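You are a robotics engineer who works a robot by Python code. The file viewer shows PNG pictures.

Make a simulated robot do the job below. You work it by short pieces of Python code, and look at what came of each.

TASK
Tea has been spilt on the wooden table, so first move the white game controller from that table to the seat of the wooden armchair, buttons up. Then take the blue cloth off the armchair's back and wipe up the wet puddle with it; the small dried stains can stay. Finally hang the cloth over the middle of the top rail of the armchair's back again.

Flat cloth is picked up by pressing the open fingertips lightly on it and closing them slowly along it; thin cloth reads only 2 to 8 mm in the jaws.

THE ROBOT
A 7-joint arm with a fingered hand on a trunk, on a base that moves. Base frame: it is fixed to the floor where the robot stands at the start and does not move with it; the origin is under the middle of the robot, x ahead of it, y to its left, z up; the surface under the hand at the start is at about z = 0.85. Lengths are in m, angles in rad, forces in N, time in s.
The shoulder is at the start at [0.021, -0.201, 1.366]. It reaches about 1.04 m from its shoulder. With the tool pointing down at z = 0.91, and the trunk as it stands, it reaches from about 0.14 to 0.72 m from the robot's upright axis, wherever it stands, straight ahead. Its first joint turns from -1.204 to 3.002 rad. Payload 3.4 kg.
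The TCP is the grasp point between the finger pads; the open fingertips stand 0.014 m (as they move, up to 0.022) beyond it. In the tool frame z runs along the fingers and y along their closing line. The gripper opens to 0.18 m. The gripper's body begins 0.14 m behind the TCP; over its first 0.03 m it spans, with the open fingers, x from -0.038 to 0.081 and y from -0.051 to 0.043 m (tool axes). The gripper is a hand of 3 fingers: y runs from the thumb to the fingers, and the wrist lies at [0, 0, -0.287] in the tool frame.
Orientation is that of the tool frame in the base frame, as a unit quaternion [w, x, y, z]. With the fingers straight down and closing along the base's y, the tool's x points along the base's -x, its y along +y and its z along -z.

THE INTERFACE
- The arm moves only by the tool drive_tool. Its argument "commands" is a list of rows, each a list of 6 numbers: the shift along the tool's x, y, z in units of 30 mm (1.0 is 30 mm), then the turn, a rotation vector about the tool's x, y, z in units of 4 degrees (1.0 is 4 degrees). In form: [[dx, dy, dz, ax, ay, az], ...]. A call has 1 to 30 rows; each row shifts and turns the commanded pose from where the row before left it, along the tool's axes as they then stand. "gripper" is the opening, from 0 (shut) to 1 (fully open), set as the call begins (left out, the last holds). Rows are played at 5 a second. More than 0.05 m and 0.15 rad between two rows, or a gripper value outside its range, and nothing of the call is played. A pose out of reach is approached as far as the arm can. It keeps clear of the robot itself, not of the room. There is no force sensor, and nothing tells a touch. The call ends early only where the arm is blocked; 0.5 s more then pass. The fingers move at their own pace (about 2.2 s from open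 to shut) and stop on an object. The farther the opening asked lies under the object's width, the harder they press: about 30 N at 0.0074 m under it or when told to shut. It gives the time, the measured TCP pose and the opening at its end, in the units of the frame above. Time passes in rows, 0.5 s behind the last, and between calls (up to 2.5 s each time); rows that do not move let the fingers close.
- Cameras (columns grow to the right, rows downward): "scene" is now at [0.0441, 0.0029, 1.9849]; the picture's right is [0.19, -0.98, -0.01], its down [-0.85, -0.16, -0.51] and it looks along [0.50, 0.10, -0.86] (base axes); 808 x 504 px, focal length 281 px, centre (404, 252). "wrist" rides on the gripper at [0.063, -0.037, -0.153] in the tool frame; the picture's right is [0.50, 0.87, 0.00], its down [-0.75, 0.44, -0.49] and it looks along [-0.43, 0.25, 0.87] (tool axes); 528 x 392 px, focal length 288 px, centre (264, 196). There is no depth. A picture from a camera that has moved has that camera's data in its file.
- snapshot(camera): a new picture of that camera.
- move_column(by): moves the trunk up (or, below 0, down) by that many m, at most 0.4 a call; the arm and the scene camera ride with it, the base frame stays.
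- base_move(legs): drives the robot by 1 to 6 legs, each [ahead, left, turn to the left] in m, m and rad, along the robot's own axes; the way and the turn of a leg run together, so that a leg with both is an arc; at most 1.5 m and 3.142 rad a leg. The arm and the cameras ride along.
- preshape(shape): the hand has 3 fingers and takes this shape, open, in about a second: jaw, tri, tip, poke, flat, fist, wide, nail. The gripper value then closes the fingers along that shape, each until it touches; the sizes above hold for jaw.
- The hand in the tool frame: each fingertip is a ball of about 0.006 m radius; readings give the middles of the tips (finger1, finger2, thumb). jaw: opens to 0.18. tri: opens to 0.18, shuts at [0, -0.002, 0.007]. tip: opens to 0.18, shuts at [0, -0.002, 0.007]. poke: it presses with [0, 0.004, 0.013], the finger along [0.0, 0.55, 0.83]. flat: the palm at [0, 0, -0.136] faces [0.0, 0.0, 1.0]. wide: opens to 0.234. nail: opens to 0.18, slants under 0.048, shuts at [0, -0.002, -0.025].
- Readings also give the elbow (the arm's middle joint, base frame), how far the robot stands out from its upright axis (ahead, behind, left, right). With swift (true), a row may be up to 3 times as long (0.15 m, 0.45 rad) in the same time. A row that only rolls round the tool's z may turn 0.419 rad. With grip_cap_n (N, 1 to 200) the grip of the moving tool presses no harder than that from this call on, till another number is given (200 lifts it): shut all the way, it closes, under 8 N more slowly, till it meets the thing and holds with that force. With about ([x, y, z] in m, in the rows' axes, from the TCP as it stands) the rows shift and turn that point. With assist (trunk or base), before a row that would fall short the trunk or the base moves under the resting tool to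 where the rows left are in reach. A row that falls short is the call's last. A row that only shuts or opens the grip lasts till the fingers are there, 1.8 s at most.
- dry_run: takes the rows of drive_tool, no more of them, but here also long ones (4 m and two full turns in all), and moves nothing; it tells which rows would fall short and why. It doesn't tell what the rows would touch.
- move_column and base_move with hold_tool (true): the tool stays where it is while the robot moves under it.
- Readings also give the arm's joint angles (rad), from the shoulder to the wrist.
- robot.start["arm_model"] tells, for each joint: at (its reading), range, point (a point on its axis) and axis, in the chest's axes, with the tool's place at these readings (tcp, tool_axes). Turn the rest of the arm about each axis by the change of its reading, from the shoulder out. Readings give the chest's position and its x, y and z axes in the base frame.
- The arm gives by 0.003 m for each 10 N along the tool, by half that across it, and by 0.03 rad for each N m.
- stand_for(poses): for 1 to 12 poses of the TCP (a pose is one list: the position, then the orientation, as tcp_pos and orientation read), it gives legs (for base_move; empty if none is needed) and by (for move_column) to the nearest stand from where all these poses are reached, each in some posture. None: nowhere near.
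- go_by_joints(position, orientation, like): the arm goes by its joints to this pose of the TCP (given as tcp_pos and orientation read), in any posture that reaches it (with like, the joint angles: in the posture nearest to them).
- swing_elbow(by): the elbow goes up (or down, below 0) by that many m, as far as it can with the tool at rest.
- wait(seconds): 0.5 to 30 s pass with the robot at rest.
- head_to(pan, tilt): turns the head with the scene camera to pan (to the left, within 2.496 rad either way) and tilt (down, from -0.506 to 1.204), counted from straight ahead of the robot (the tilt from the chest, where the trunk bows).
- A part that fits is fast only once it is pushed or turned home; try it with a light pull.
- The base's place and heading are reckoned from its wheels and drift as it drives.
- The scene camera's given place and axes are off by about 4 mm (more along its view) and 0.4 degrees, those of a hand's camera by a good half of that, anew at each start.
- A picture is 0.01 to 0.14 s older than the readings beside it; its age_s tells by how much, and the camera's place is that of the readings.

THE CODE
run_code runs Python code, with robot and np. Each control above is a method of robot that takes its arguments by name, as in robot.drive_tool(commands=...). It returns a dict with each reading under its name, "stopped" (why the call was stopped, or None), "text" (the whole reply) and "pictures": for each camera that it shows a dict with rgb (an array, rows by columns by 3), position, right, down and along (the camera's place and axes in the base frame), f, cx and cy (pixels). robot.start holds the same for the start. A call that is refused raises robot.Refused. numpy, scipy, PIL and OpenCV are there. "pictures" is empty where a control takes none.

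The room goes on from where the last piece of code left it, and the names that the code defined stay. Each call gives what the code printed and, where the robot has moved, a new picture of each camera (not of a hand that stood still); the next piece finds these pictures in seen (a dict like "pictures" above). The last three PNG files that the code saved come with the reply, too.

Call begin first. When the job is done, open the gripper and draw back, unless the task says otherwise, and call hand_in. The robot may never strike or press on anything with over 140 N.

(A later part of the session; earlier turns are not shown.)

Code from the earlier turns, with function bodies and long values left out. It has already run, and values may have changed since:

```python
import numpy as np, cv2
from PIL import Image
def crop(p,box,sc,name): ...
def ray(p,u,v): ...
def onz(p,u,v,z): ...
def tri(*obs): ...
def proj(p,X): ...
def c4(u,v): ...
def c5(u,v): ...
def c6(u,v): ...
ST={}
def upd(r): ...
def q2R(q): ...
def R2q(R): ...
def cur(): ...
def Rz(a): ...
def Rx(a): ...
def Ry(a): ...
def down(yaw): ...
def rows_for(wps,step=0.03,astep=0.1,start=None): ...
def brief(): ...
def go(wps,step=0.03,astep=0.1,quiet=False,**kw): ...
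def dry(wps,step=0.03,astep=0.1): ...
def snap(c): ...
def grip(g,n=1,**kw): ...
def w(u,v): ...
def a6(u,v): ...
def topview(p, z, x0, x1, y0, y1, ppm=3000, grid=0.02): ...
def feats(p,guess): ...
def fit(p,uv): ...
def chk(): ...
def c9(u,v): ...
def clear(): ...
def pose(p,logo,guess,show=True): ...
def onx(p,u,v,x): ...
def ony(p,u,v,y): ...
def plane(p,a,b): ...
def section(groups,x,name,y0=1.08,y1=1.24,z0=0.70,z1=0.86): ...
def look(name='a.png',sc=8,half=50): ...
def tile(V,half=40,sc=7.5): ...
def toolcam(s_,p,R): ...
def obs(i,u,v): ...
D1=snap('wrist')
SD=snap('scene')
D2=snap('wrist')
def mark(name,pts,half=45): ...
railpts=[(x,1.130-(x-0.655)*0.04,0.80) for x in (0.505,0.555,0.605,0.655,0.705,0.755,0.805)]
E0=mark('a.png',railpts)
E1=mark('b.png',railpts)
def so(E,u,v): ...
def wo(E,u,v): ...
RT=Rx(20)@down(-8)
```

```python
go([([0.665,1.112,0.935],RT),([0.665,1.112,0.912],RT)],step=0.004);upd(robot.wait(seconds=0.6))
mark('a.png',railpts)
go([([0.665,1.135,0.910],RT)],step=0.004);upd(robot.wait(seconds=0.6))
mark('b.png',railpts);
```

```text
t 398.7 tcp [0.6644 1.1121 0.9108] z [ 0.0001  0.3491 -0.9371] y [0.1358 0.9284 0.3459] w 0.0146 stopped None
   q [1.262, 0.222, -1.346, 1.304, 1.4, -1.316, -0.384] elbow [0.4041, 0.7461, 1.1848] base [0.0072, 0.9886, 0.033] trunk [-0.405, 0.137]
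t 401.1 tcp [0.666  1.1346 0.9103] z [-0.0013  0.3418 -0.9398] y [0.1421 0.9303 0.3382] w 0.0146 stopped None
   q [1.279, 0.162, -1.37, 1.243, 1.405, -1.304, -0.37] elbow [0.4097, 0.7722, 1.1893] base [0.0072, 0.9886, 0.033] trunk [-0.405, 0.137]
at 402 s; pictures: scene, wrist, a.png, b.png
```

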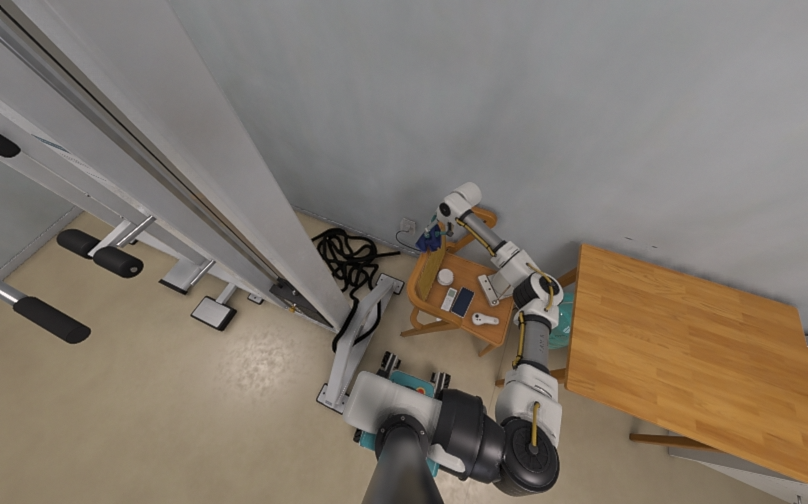

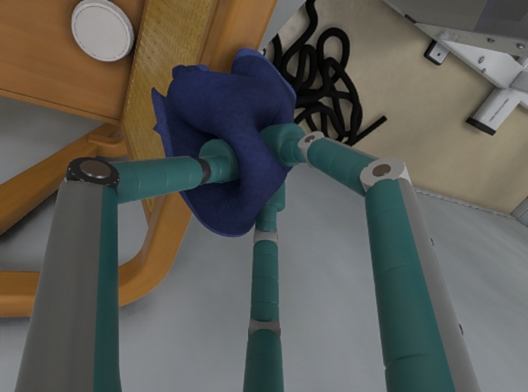

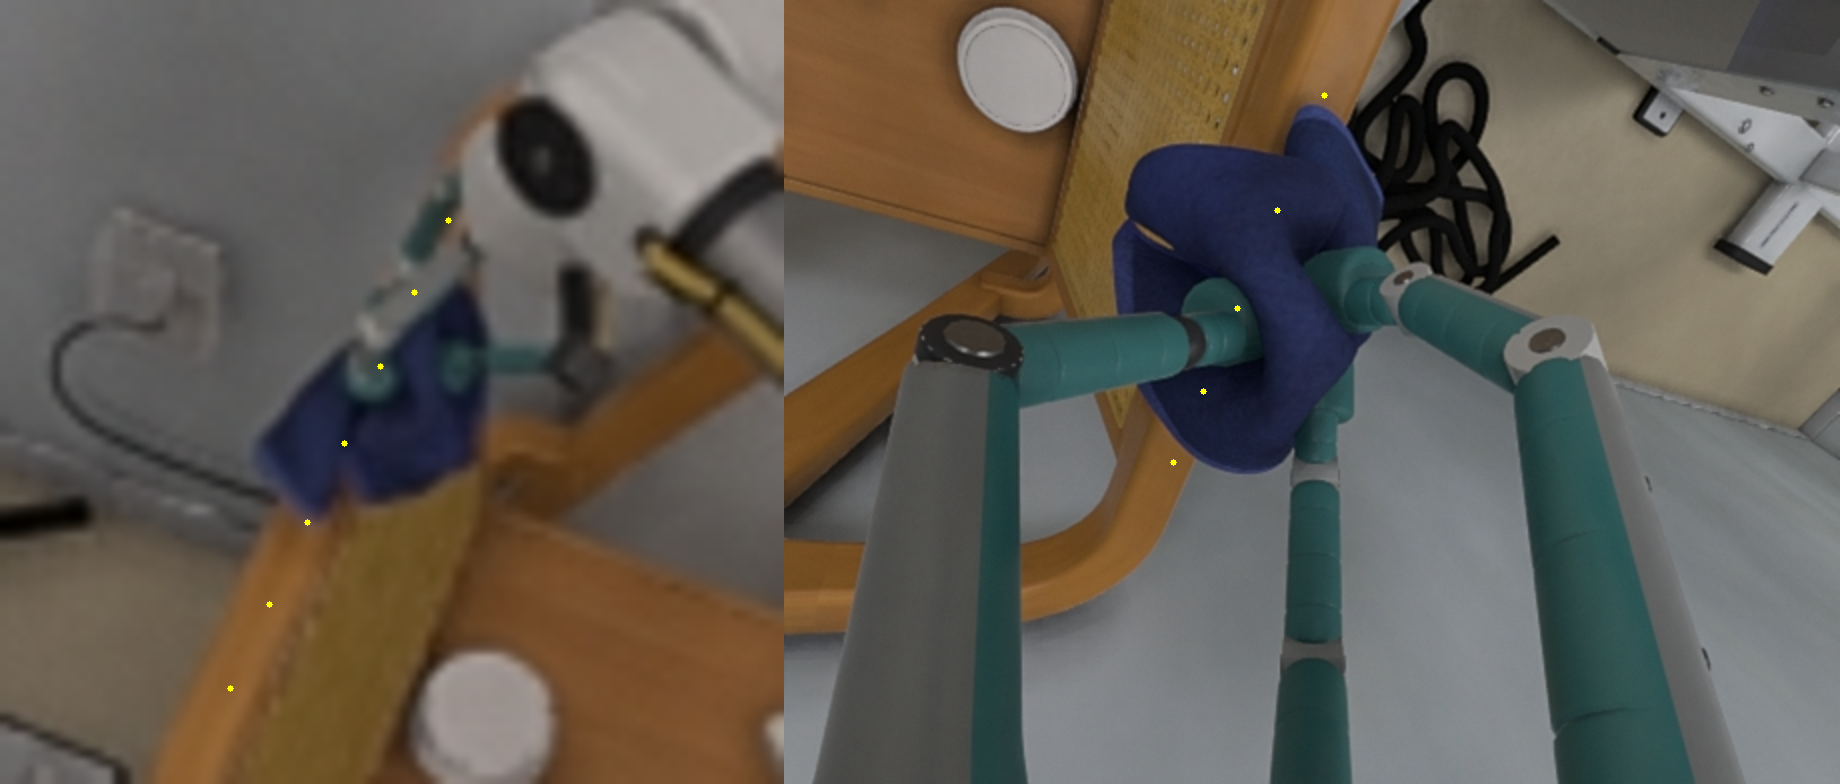

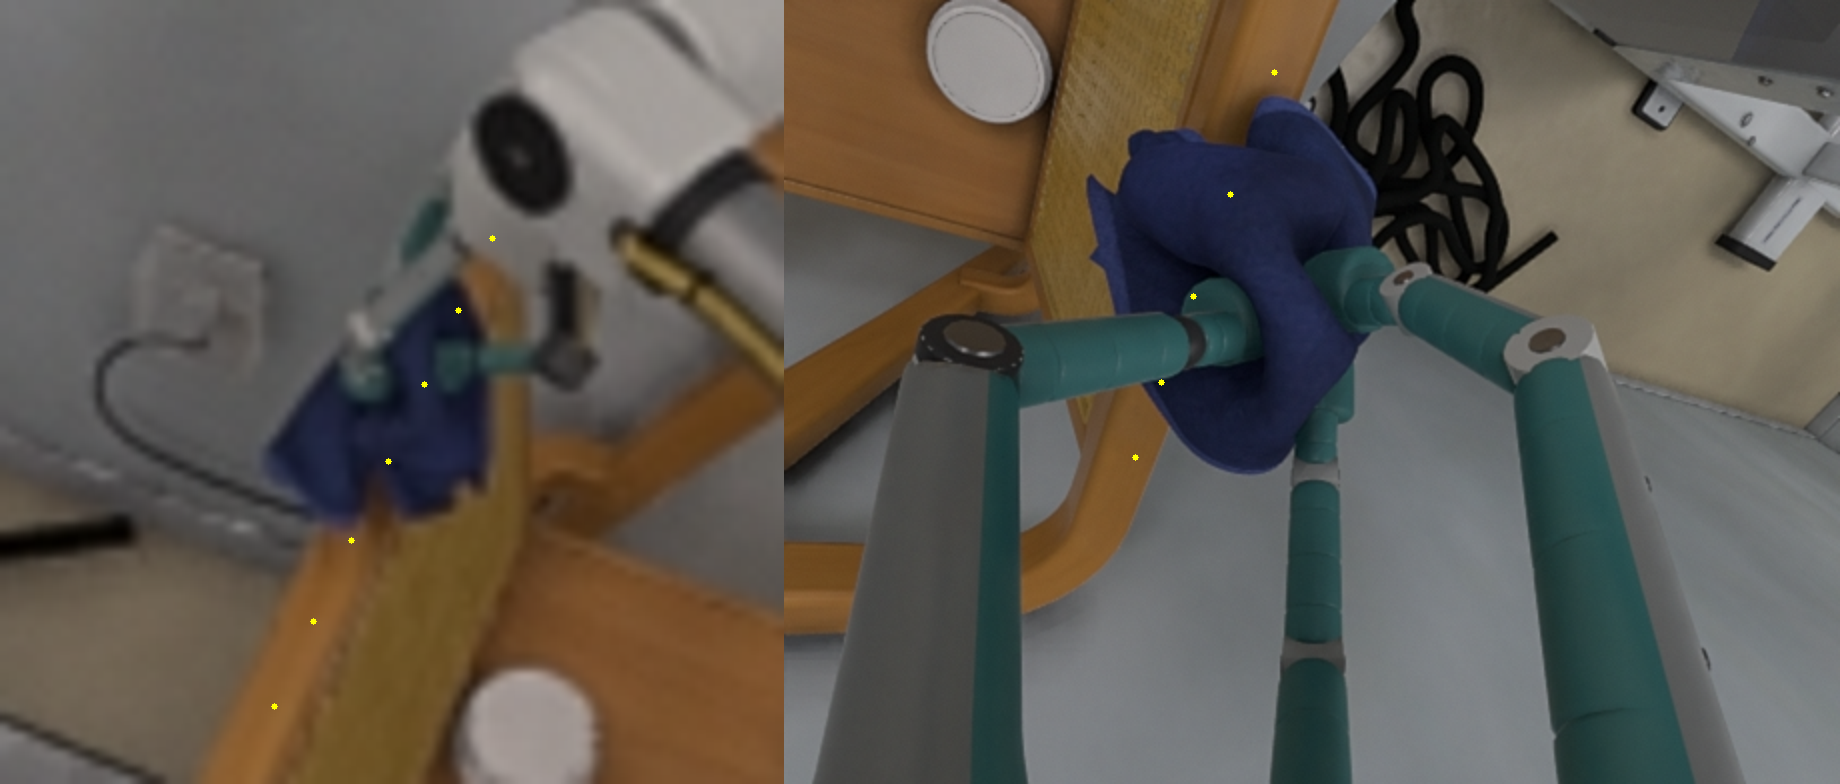

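```python
for nm,y,z in (('a.png',1.150,0.910),('b.png',1.165,0.905)):
    go([([0.665,y,z],RT)],step=0.003);upd(robot.wait(seconds=0.6))
    mark(nm,railpts[:3]);
```

```text
t 403.2 tcp [0.6657 1.1478 0.9098] z [-0.0008  0.3436 -0.9391] y [0.144  0.9294 0.34  ] w 0.0146 stopped None
   q [1.279, 0.129, -1.372, 1.215, 1.398, -1.3, -0.365] elbow [0.4071, 0.783, 1.1923] base [0.0072, 0.9886, 0.033] trunk [-0.405, 0.137]
t 406.2 tcp [0.6622 1.1645 0.9053] z [-0.0033  0.3342 -0.9425] y [0.1342 0.9341 0.3307] w 0.0146 stopped None
   q [1.279, 0.084, -1.379, 1.171, 1.388, -1.299, -0.37] elbow [0.4105, 0.8029, 1.1884] base [0.0072, 0.9886, 0.033] trunk [-0.405, 0.137]
at 407 s; pictures: scene, wrist, a.png, b.png
```

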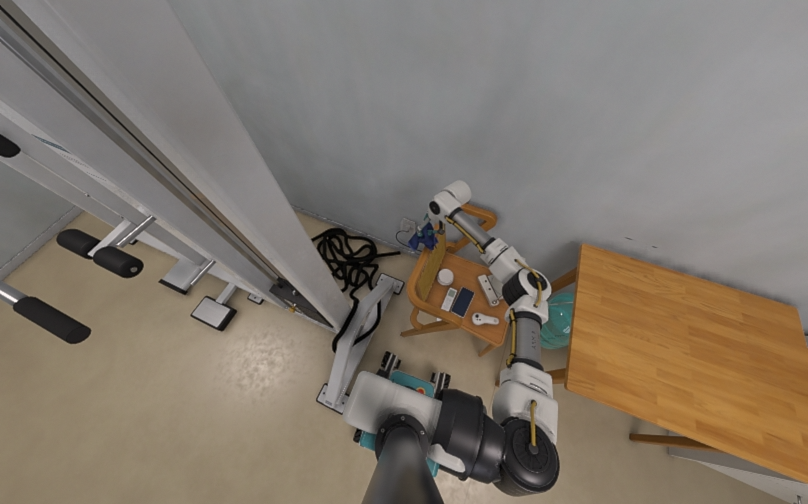

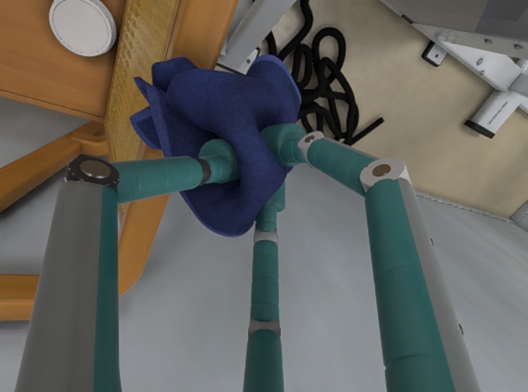

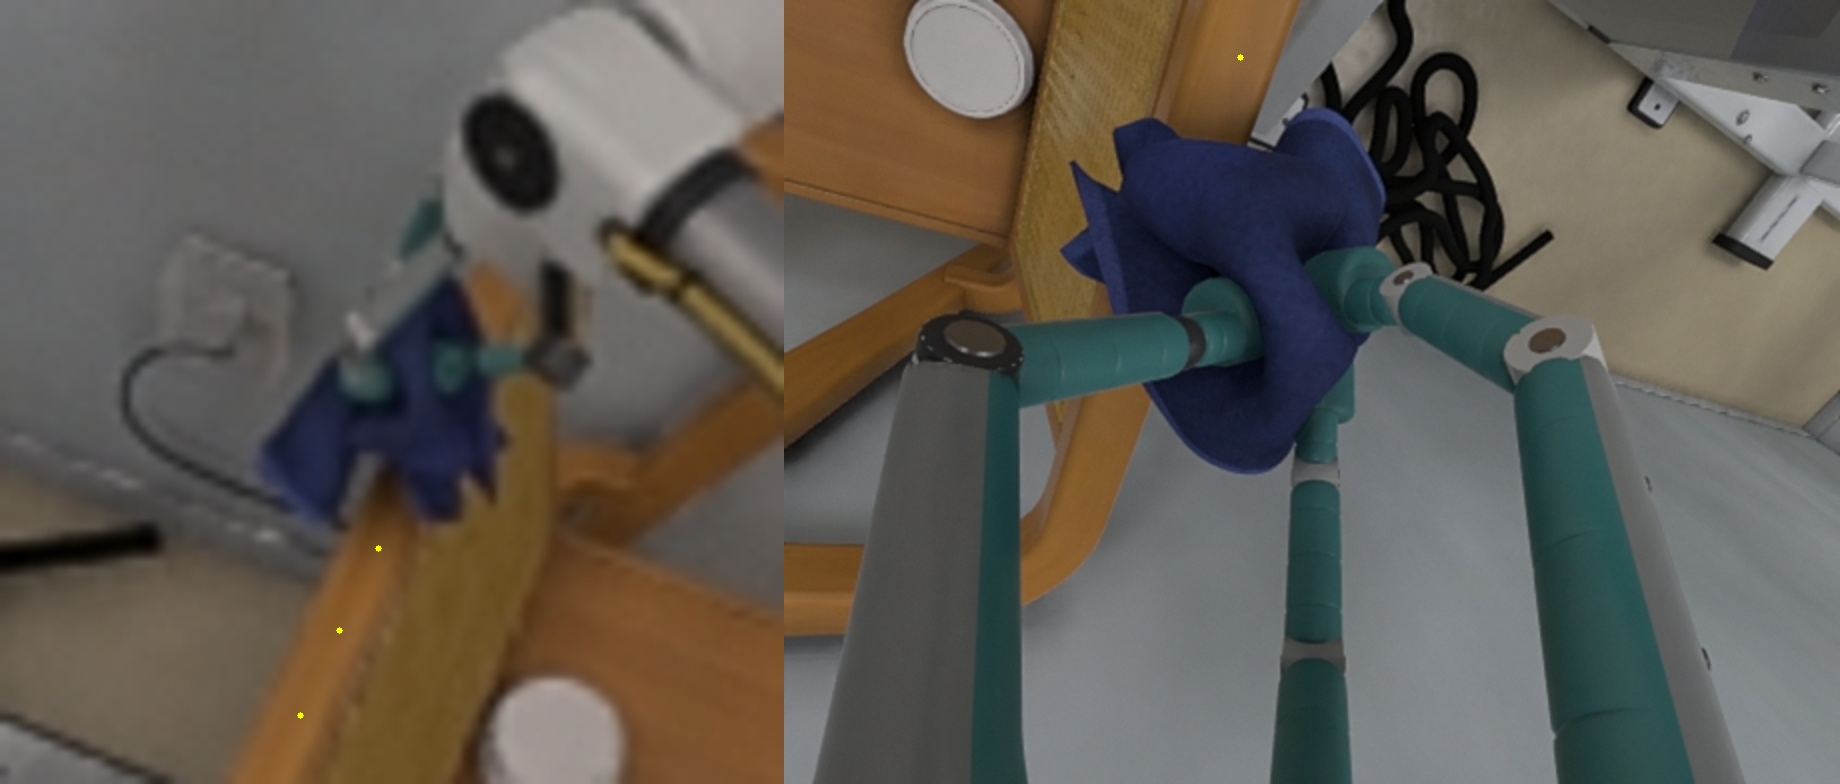

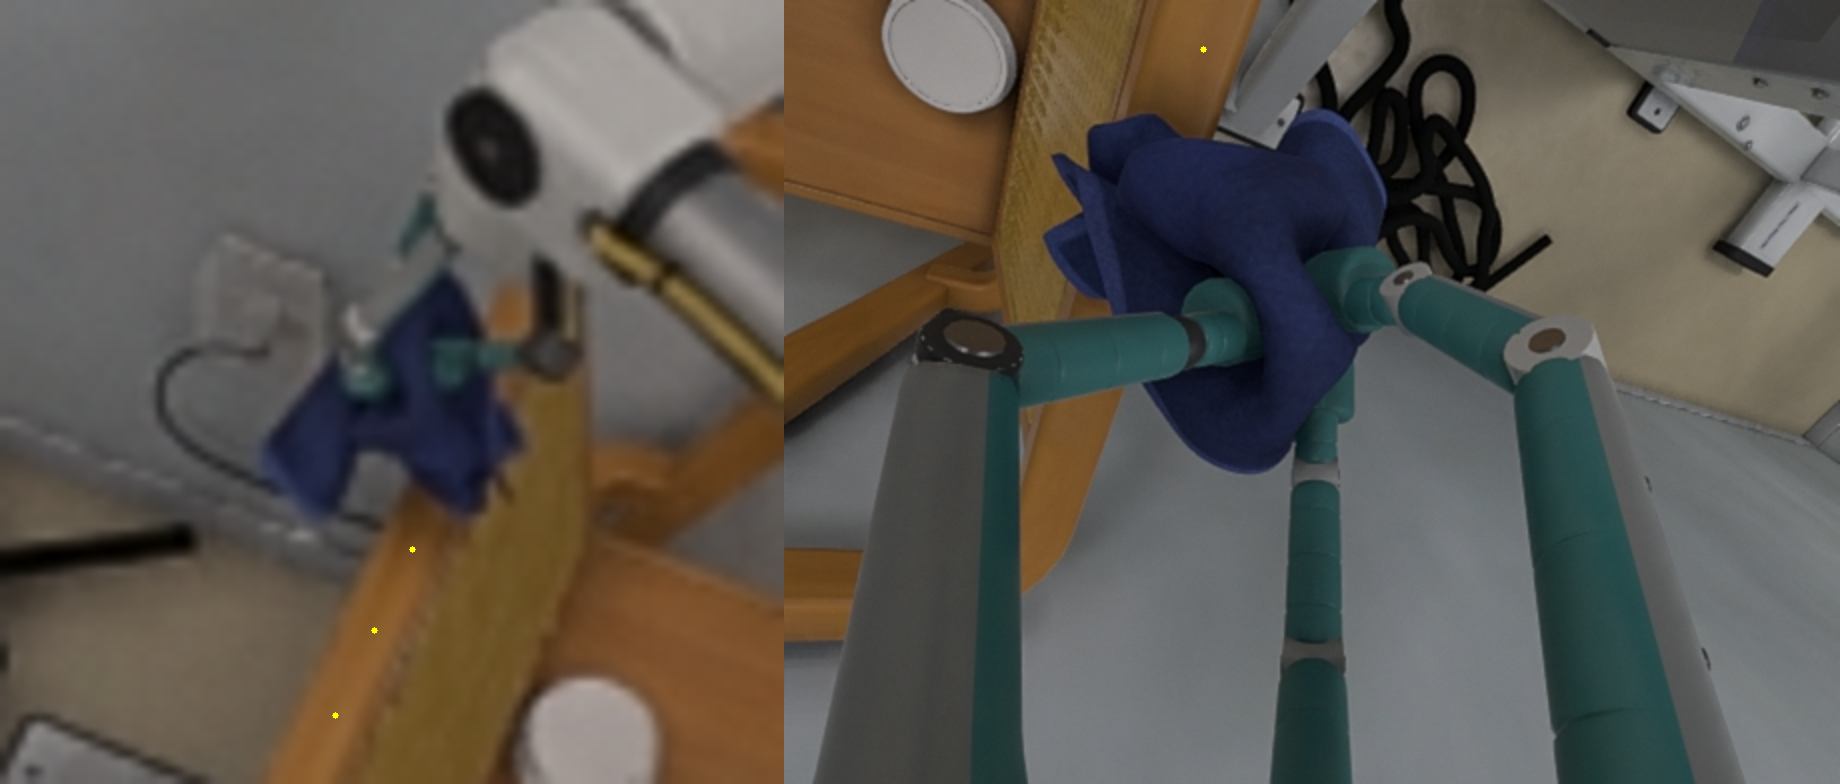

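```python
E2=mark('c.png',[])
print('extra',*tri(so(E2,522,442),wo(E2,1046,238)));print('F2',*tri(so(E2,510,500),wo(E2,1053,153)));print('F1',*tri(so(E2,465,515),wo(E2,1092,128)))
im=E2[1]['rgb'][30:260,110:330].astype(float);im=(255*(im/255)**0.6).astype(np.uint8)
Image.fromarray(im).resize((1100,1150),Image.BICUBIC).save('a.png')
```

```text
extra [0.6915 1.0974 0.7907] [0.0044 0.0044]
F2 [0.6603 1.0937 0.7822] [0.0033 0.0033]
F1 [0.6486 1.1099 0.7715] [0.0068 0.0068]
at 407 s; pictures: c.png, a.png
```

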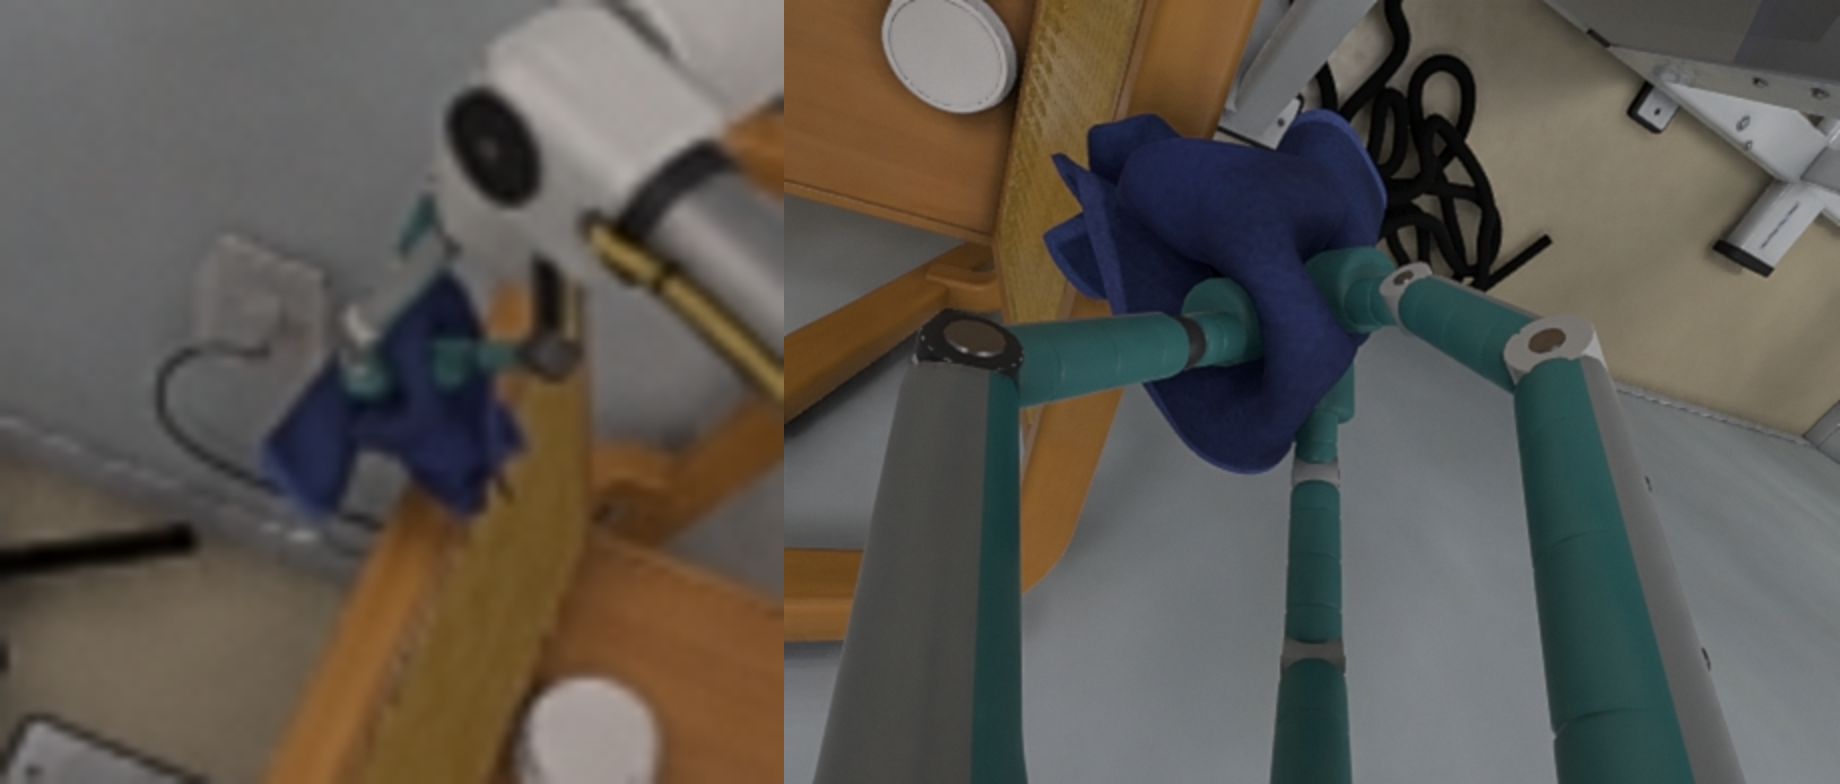

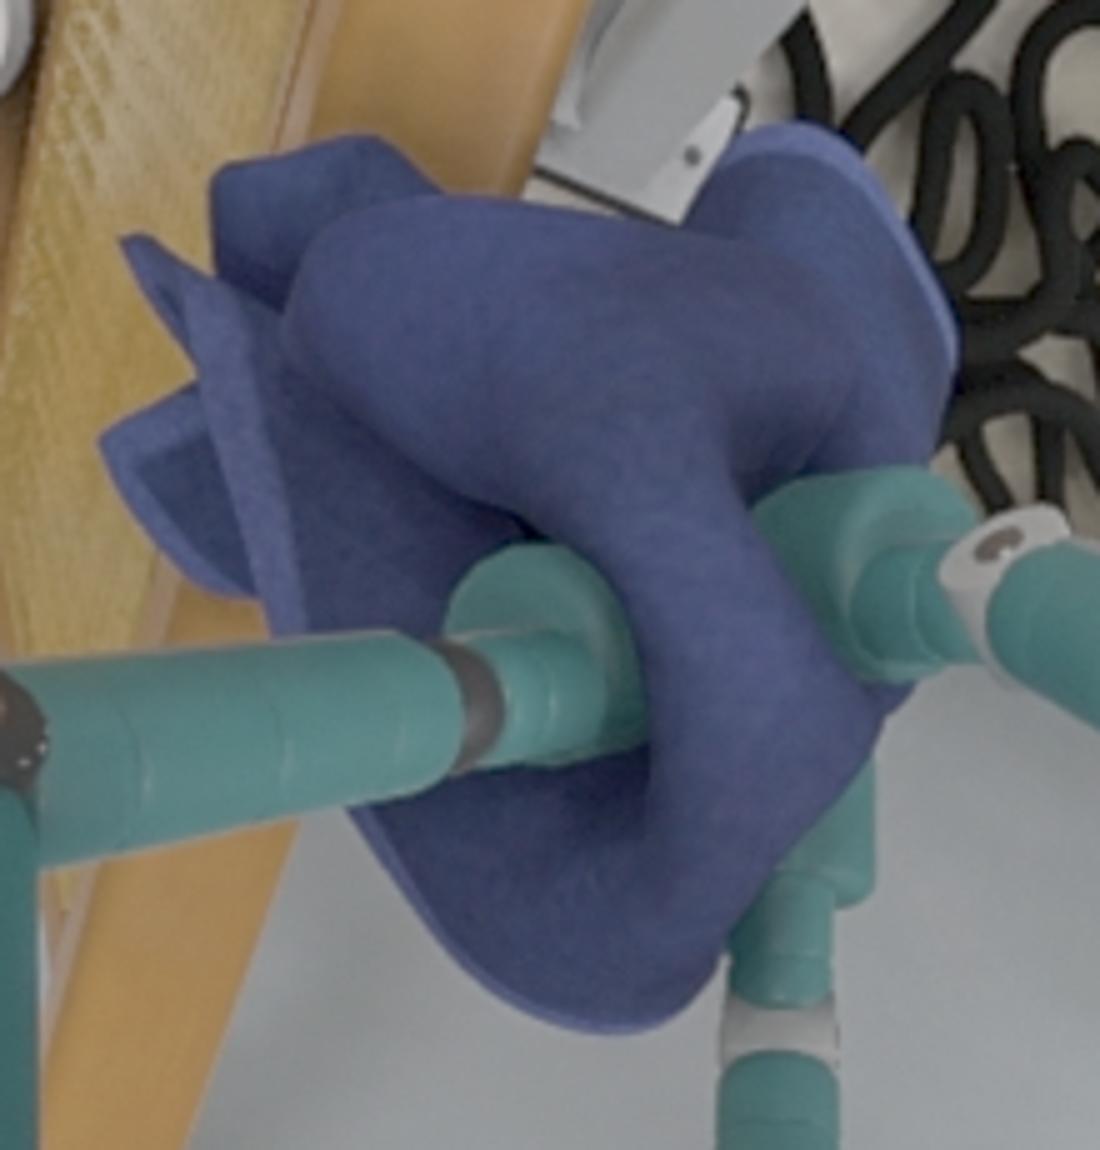

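```python
go([([0.665,1.15,0.95],RT),([0.655,1.12,1.0],down(-8))],step=0.006,astep=0.04)
V2=[]
for yaw in (20,60,100,130):
    go([([0.64,1.10,1.02],down(yaw))],astep=0.05,step=0.01,quiet=True);upd(robot.wait(seconds=0.7))
    V2.append((snap('scene'),*cur()))
brief();print(ST['fingertips'])
ims=tile(V2,half=30,sc=10)
ims=[(255*(i/255.)**0.6).astype(np.uint8) for i in ims]
Image.fromarray(np.vstack([np.hstack(ims[:2]),np.hstack(ims[2:])])).save('a.png')
```

```text
t 411.4 tcp [0.6563 1.1193 0.999 ] z [-0.0019  0.0021 -1.    ] y [0.1437 0.9896 0.0019] w 0.0145 stopped None
   q [1.489, -0.002, -1.421, 1.145, 1.417, -1.665, -0.262] elbow [0.4225, 0.8324, 1.2606] base [0.0072, 0.9885, 0.033] trunk [-0.399, 0.143]
t 427.6 tcp [0.64   1.099  1.0213] z [ 0.0017  0.0036 -1.    ] y [-0.7667 -0.6421 -0.0036] w 0.015 stopped None
   q [1.553, 0.094, -1.454, 1.304, 1.504, -1.667, -2.601] elbow [0.4254, 0.7981, 1.2787] base [0.0072, 0.9885, 0.033] trunk [-0.394, 0.149]
[[0.009, 0.0002, 0.0081], [-0.0057, -0.0018, 0.0066], [-0.0005, -0.0149, 0.0044]]
at 428 s; pictures: scene, wrist, a.png
```

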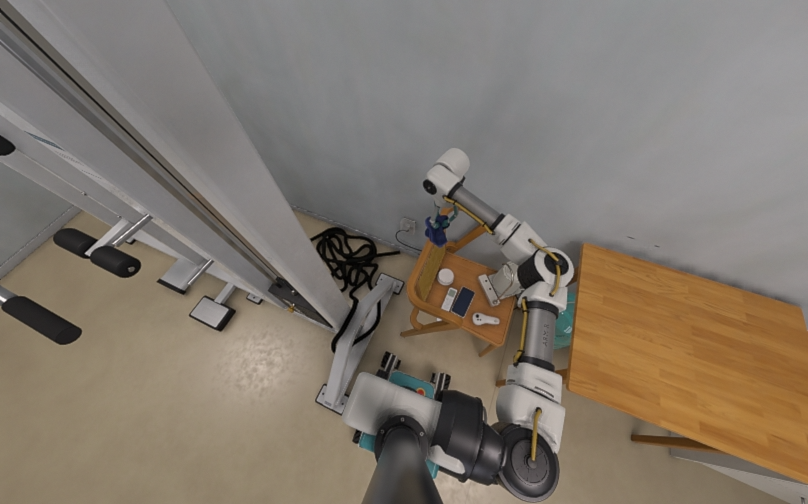

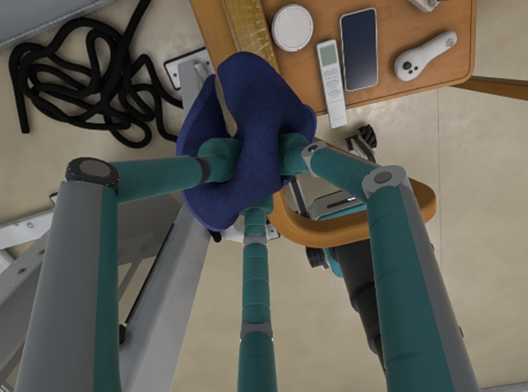

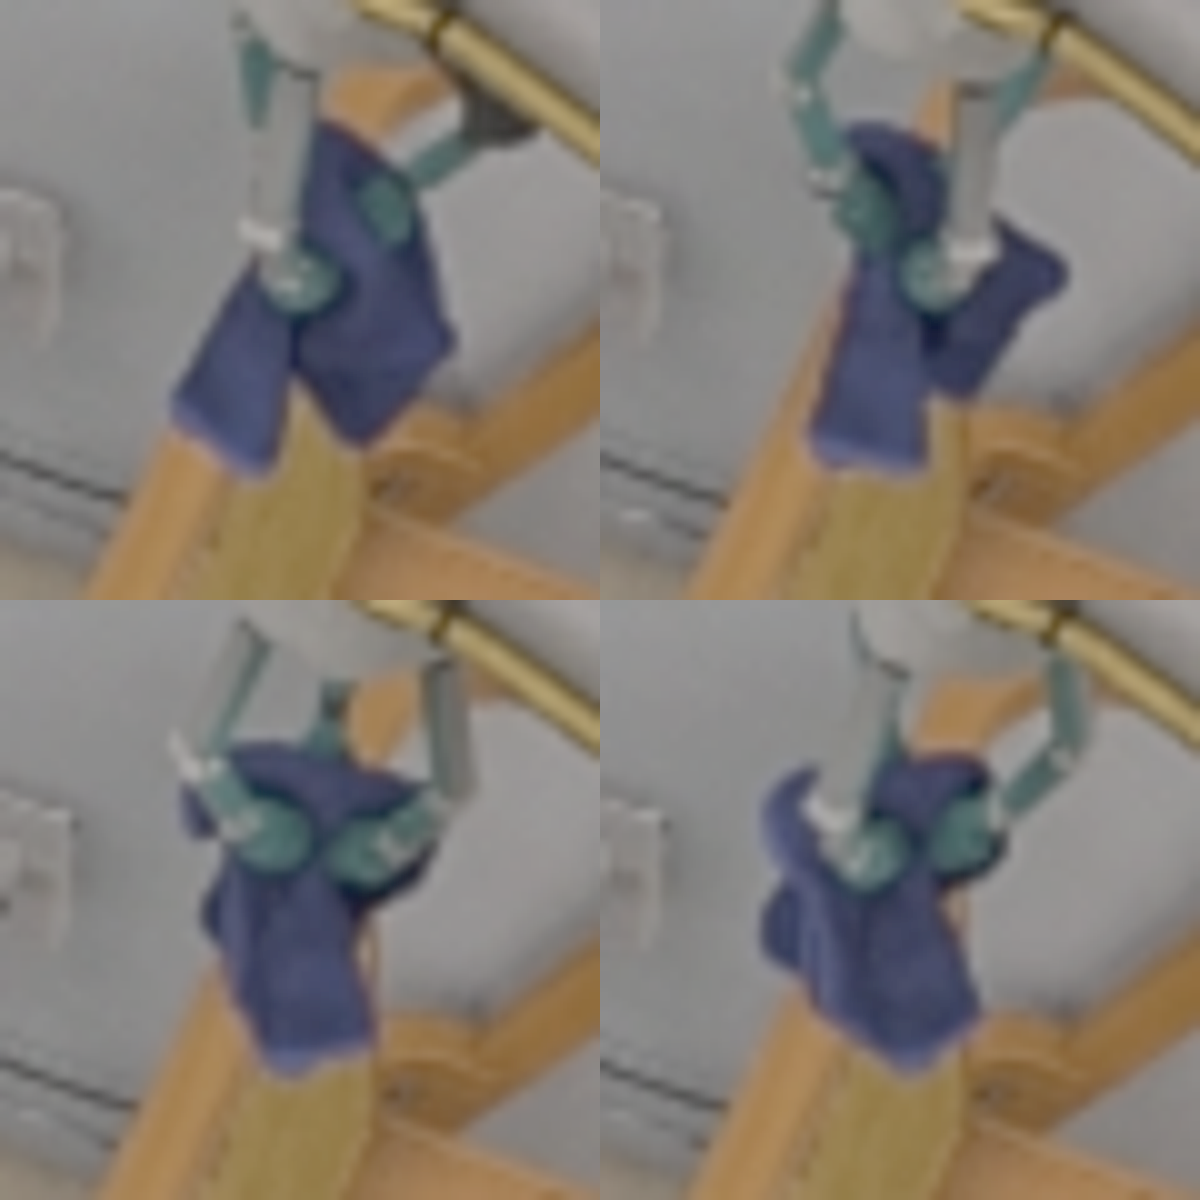

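```python
def obs2(i,u,v):
    s_,p,R=V2[i];return (toolcam(s_,p,R),s_['o'][0]+(u%600)/10,s_['o'][1]+(v%600)/10)
for n,o in dict(lobe=[(2,203,920),(3,762,935)],B2=[(0,172,410),(1,812,450),(2,280,1075),(3,905,1072)],B1=[(0,262,475),(1,925,468),(2,375,1050),(3,980,1020)],F1=[(0,362,448),(1,965,398)]).items():
    print(n,*tri(*[obs2(*a) for a in o]))
s_,p,R=V2[3]
for z in (0.10,0.12,0.14): print(z,onz(toolcam(s_,p,R),*obs2(3,765,940)[1:],z),onz(toolcam(s_,p,R),*obs2(3,825,1020)[1:],z))
go([([0.62,1.05,1.03],down(10))],astep=0.05,step=0.01);upd(robot.wait(seconds=0.7))
mark('a.png',[]);print(ST['fingertips'])
```

```text
lobe [-0.0397 -0.0339  0.1313] [0.0063 0.0063]
B2 [0.0022 0.0374 0.1412] [0.0088 0.0014 0.0028 0.0053]
B1 [0.0378 0.0109 0.1433] [0.0034 0.0069 0.0028 0.0075]
F1 [ 0.0194 -0.0344  0.1485] [0.0002 0.0002]
0.1 [-0.0455 -0.0216  0.1   ] [-0.0353  0.0204  0.1   ]
0.12 [-0.0402 -0.0322  0.12  ] [-0.0298  0.0106  0.12  ]
0.14 [-0.0349 -0.0428  0.14  ] [-0.0243  0.0009  0.14  ]
t 437.1 tcp [0.6186 1.0505 1.0289] z [-0.0043  0.0036 -1.    ] y [-0.1773  0.9841  0.0043] w 0.0133 stopped None
   q [1.525, 0.237, -1.401, 1.501, 1.499, -1.721, -0.461] elbow [0.4244, 0.7406, 1.268] base [0.0072, 0.9885, 0.033] trunk [-0.394, 0.149]
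[[0.012, -0.0062, 0.0078], [-0.0001, 0.003, 0.0065], [0.0003, -0.0131, 0.0032]]
at 438 s; pictures: scene, wrist, a.png
```

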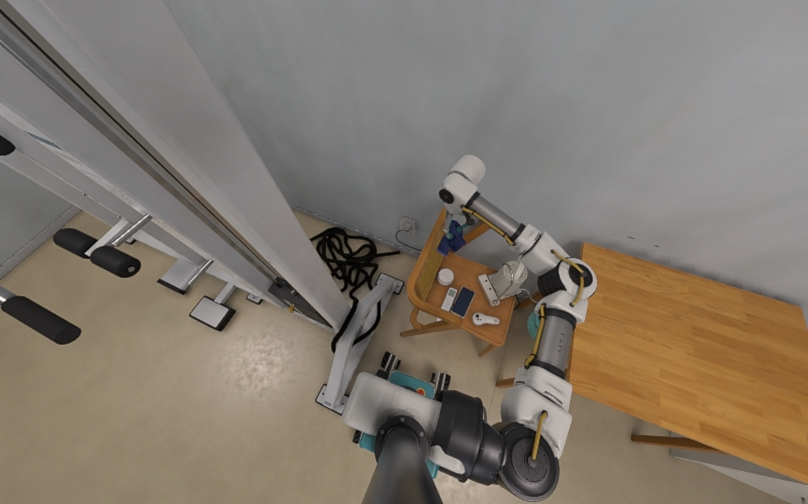

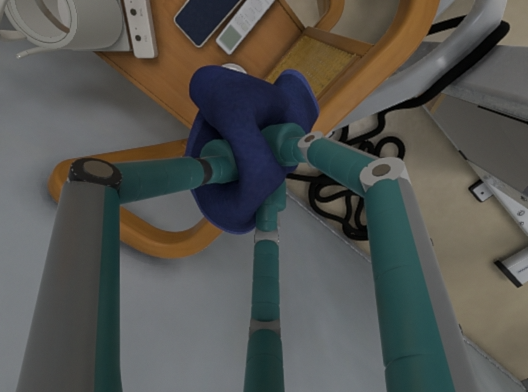

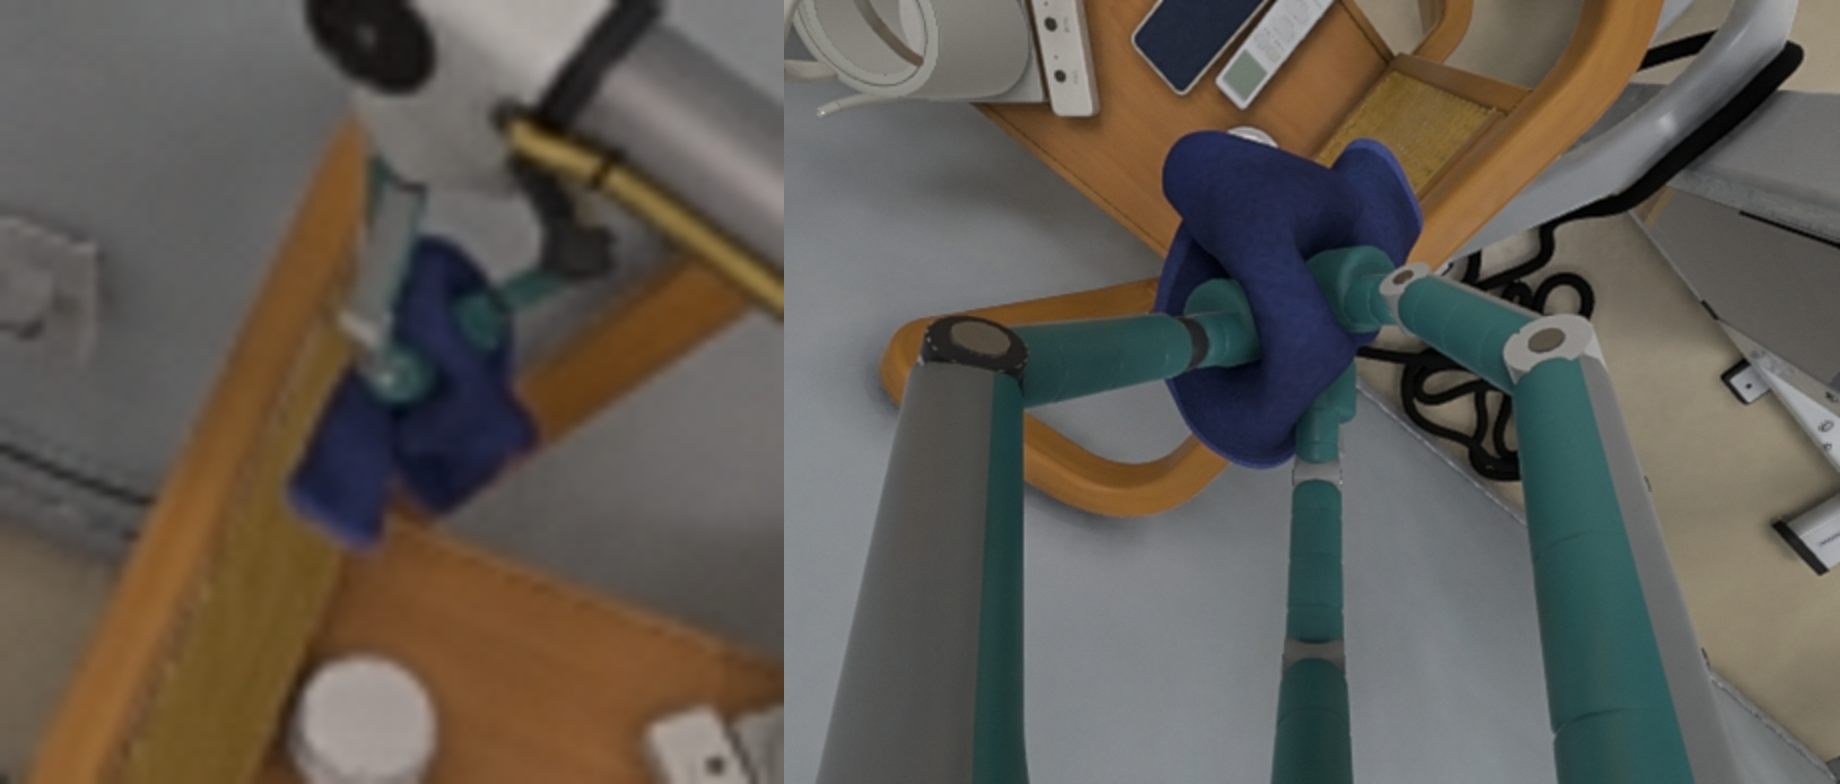

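```python
RY=down(38)
go([([0.655,1.148,0.985],RY)],astep=0.04,step=0.008);upd(robot.wait(seconds=0.7));print(ST['fingertips'])
E3=mark('a.png',railpts[:3])
go([([0.655,1.148,0.935],RY)],step=0.004);upd(robot.wait(seconds=0.7))
E4=mark('b.png',railpts[:3])
```

```text
t 441.4 tcp [0.6584 1.1474 0.9862] z [ 0.0038 -0.005  -1.    ] y [-0.6116  0.7912 -0.0063] w 0.0133 stopped None
   q [1.497, -0.086, -1.47, 1.037, 1.433, -1.621, -1.08] elbow [0.4153, 0.8673, 1.2631] base [0.0072, 0.9886, 0.033] trunk [-0.399, 0.143]
[[0.0127, -0.0048, 0.0075], [-0.0012, 0.0019, 0.0071], [0.0007, -0.0143, 0.0038]]
t 446.2 tcp [0.6525 1.1468 0.9369] z [-0.0019  0.0057 -1.    ] y [-0.6131  0.79    0.0057] w 0.0133 stopped None
   q [1.424, -0.082, -1.496, 1.035, 1.386, -1.56, -1.086] elbow [0.4128, 0.8666, 1.2338] base [0.0072, 0.9885, 0.033] trunk [-0.399, 0.143]
at 448 s; pictures: scene, wrist, a.png, b.png
```

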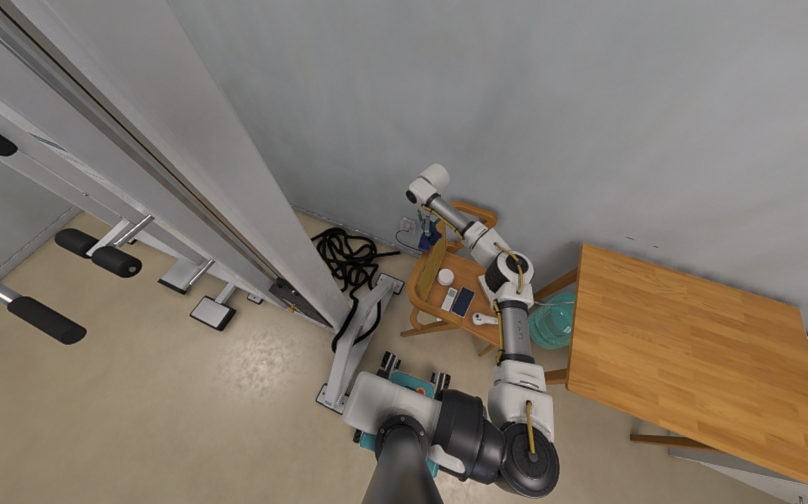

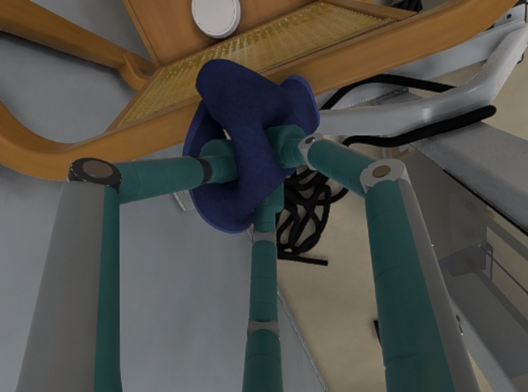

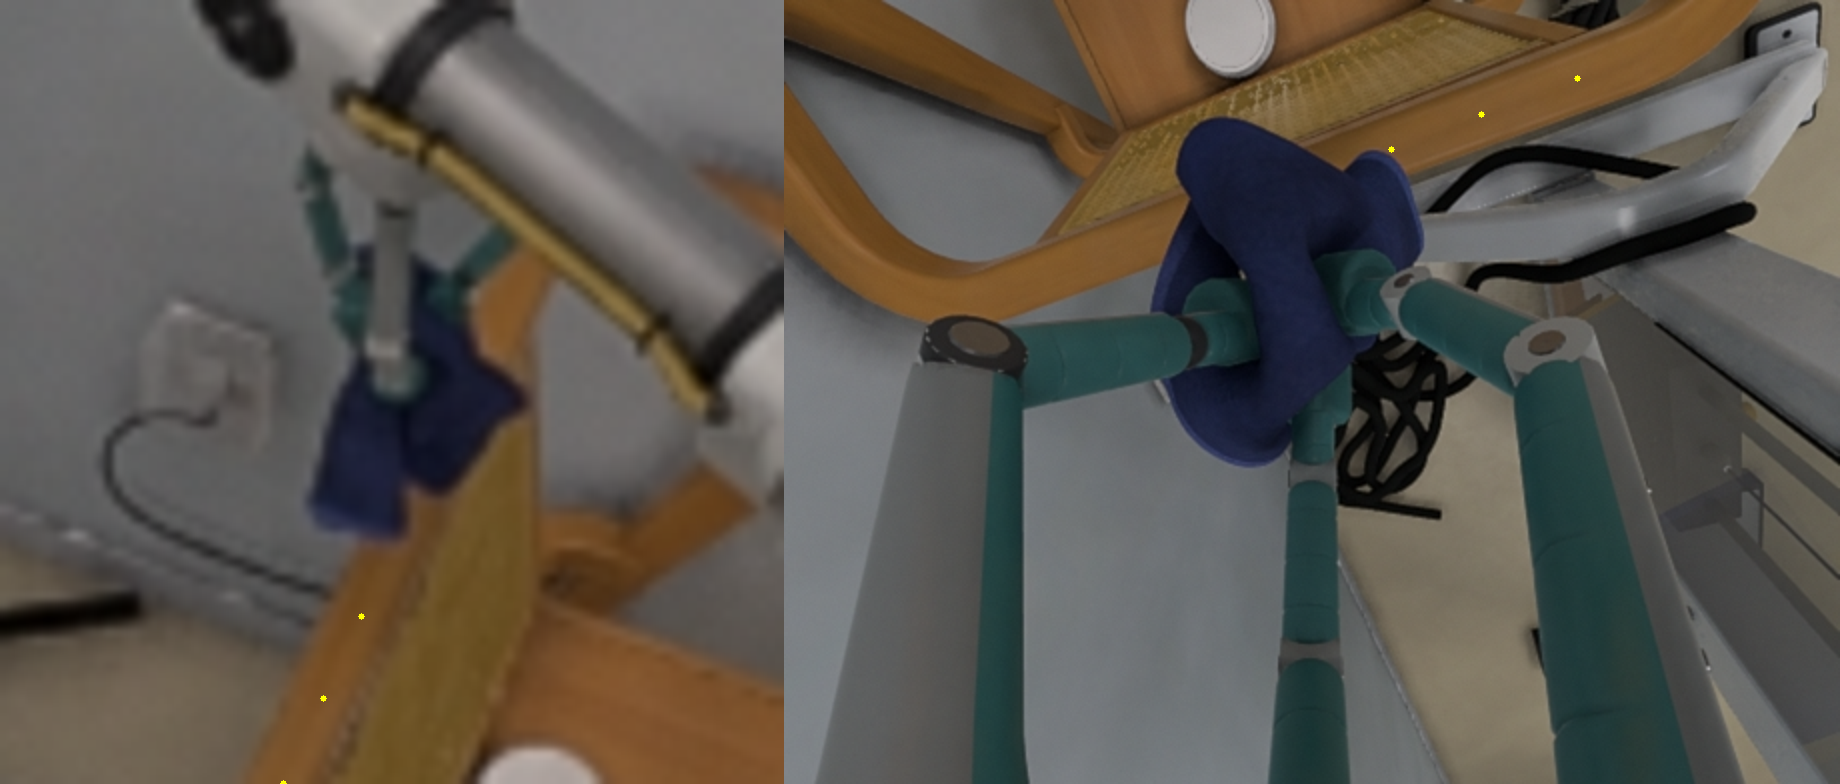

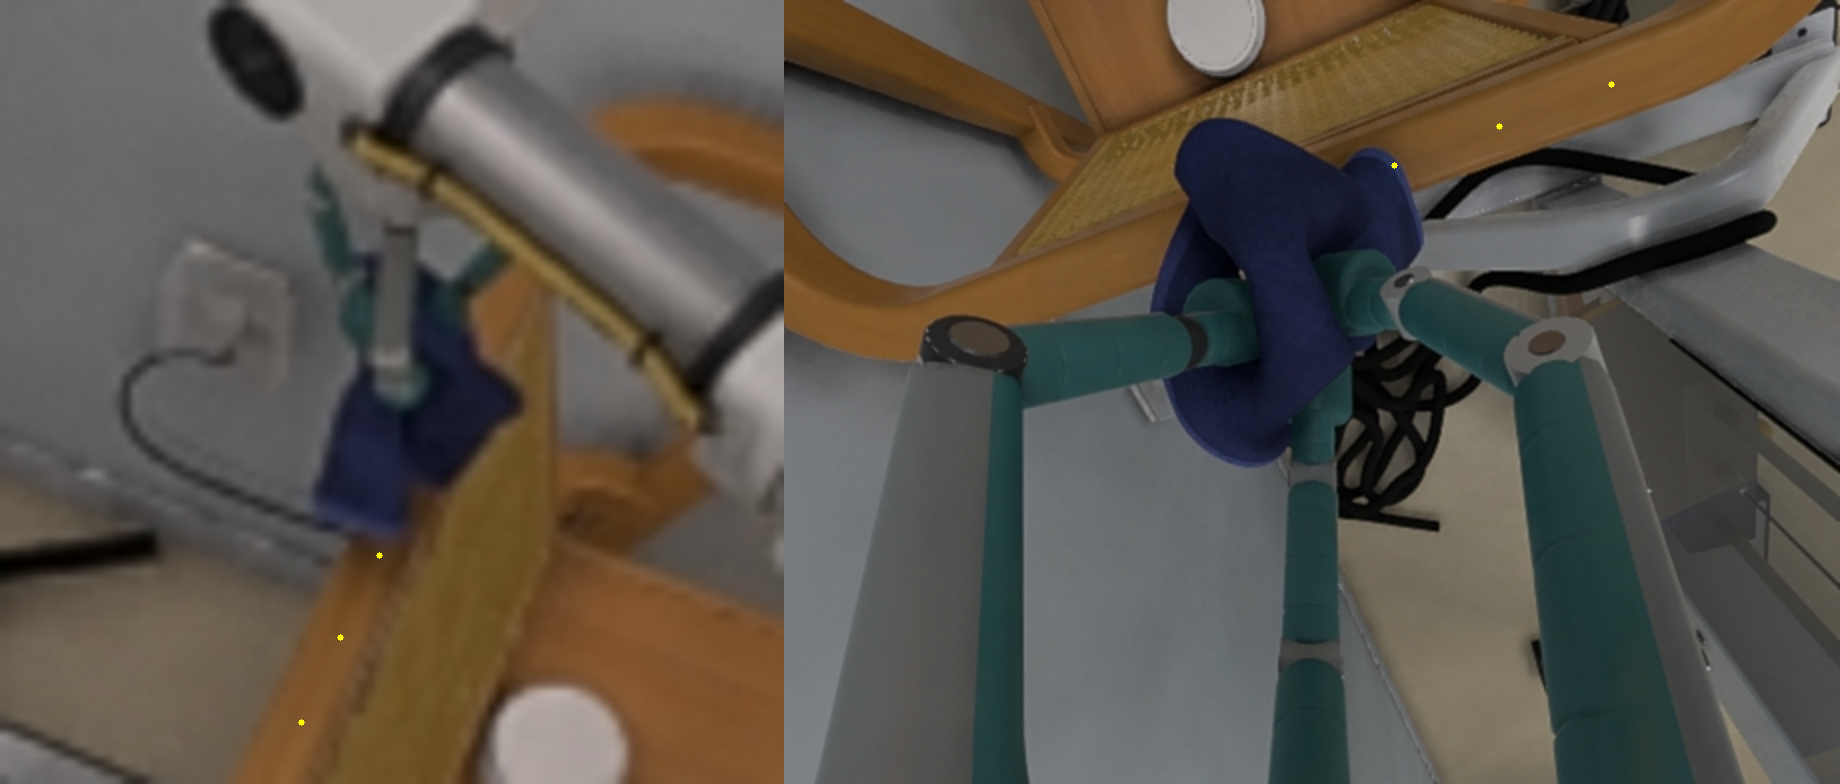

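```python
go([([0.655,1.138,0.935],RY),([0.655,1.138,0.915],RY)],step=0.004);upd(robot.wait(seconds=0.5))
mark('a.png',railpts[:3])
go([([0.655,1.165,0.912],RY)],step=0.004);upd(robot.wait(seconds=0.5))
mark('b.png',railpts[:3])
go([([0.655,1.185,0.905],RY)],step=0.004);upd(robot.wait(seconds=0.5))
E5=mark('c.png',railpts[:3])
```

```text
t 449.7 tcp [0.6551 1.1406 0.9129] z [-0.0025  0.0012 -1.    ] y [-0.6131  0.79    0.0025] w 0.0133 stopped None
   q [1.403, -0.07, -1.531, 1.03, 1.386, -1.52, -1.096] elbow [0.4125, 0.8598, 1.225] base [0.0072, 0.9886, 0.033] trunk [-0.399, 0.143]
t 452.2 tcp [0.6548 1.1634 0.9134] z [ 0.0007 -0.0082 -1.    ] y [-0.6195  0.7849 -0.0069] w 0.0133 stopped None
   q [1.405, -0.155, -1.531, 0.922, 1.382, -1.52, -1.127] elbow [0.4063, 0.8926, 1.2285] base [0.0072, 0.9885, 0.033] trunk [-0.399, 0.143]
t 455.0 tcp [0.6564 1.1864 0.905 ] z [-0.0007  0.0019 -1.    ] y [-0.6181  0.7861  0.0019] w 0.0133 stopped None
   q [1.395, -0.239, -1.532, 0.791, 1.377, -1.496, -1.169] elbow [0.3933, 0.924, 1.2279] base [0.0072, 0.9886, 0.033] trunk [-0.399, 0.143]
at 456 s; pictures: scene, wrist, a.png, b.png, c.png
```

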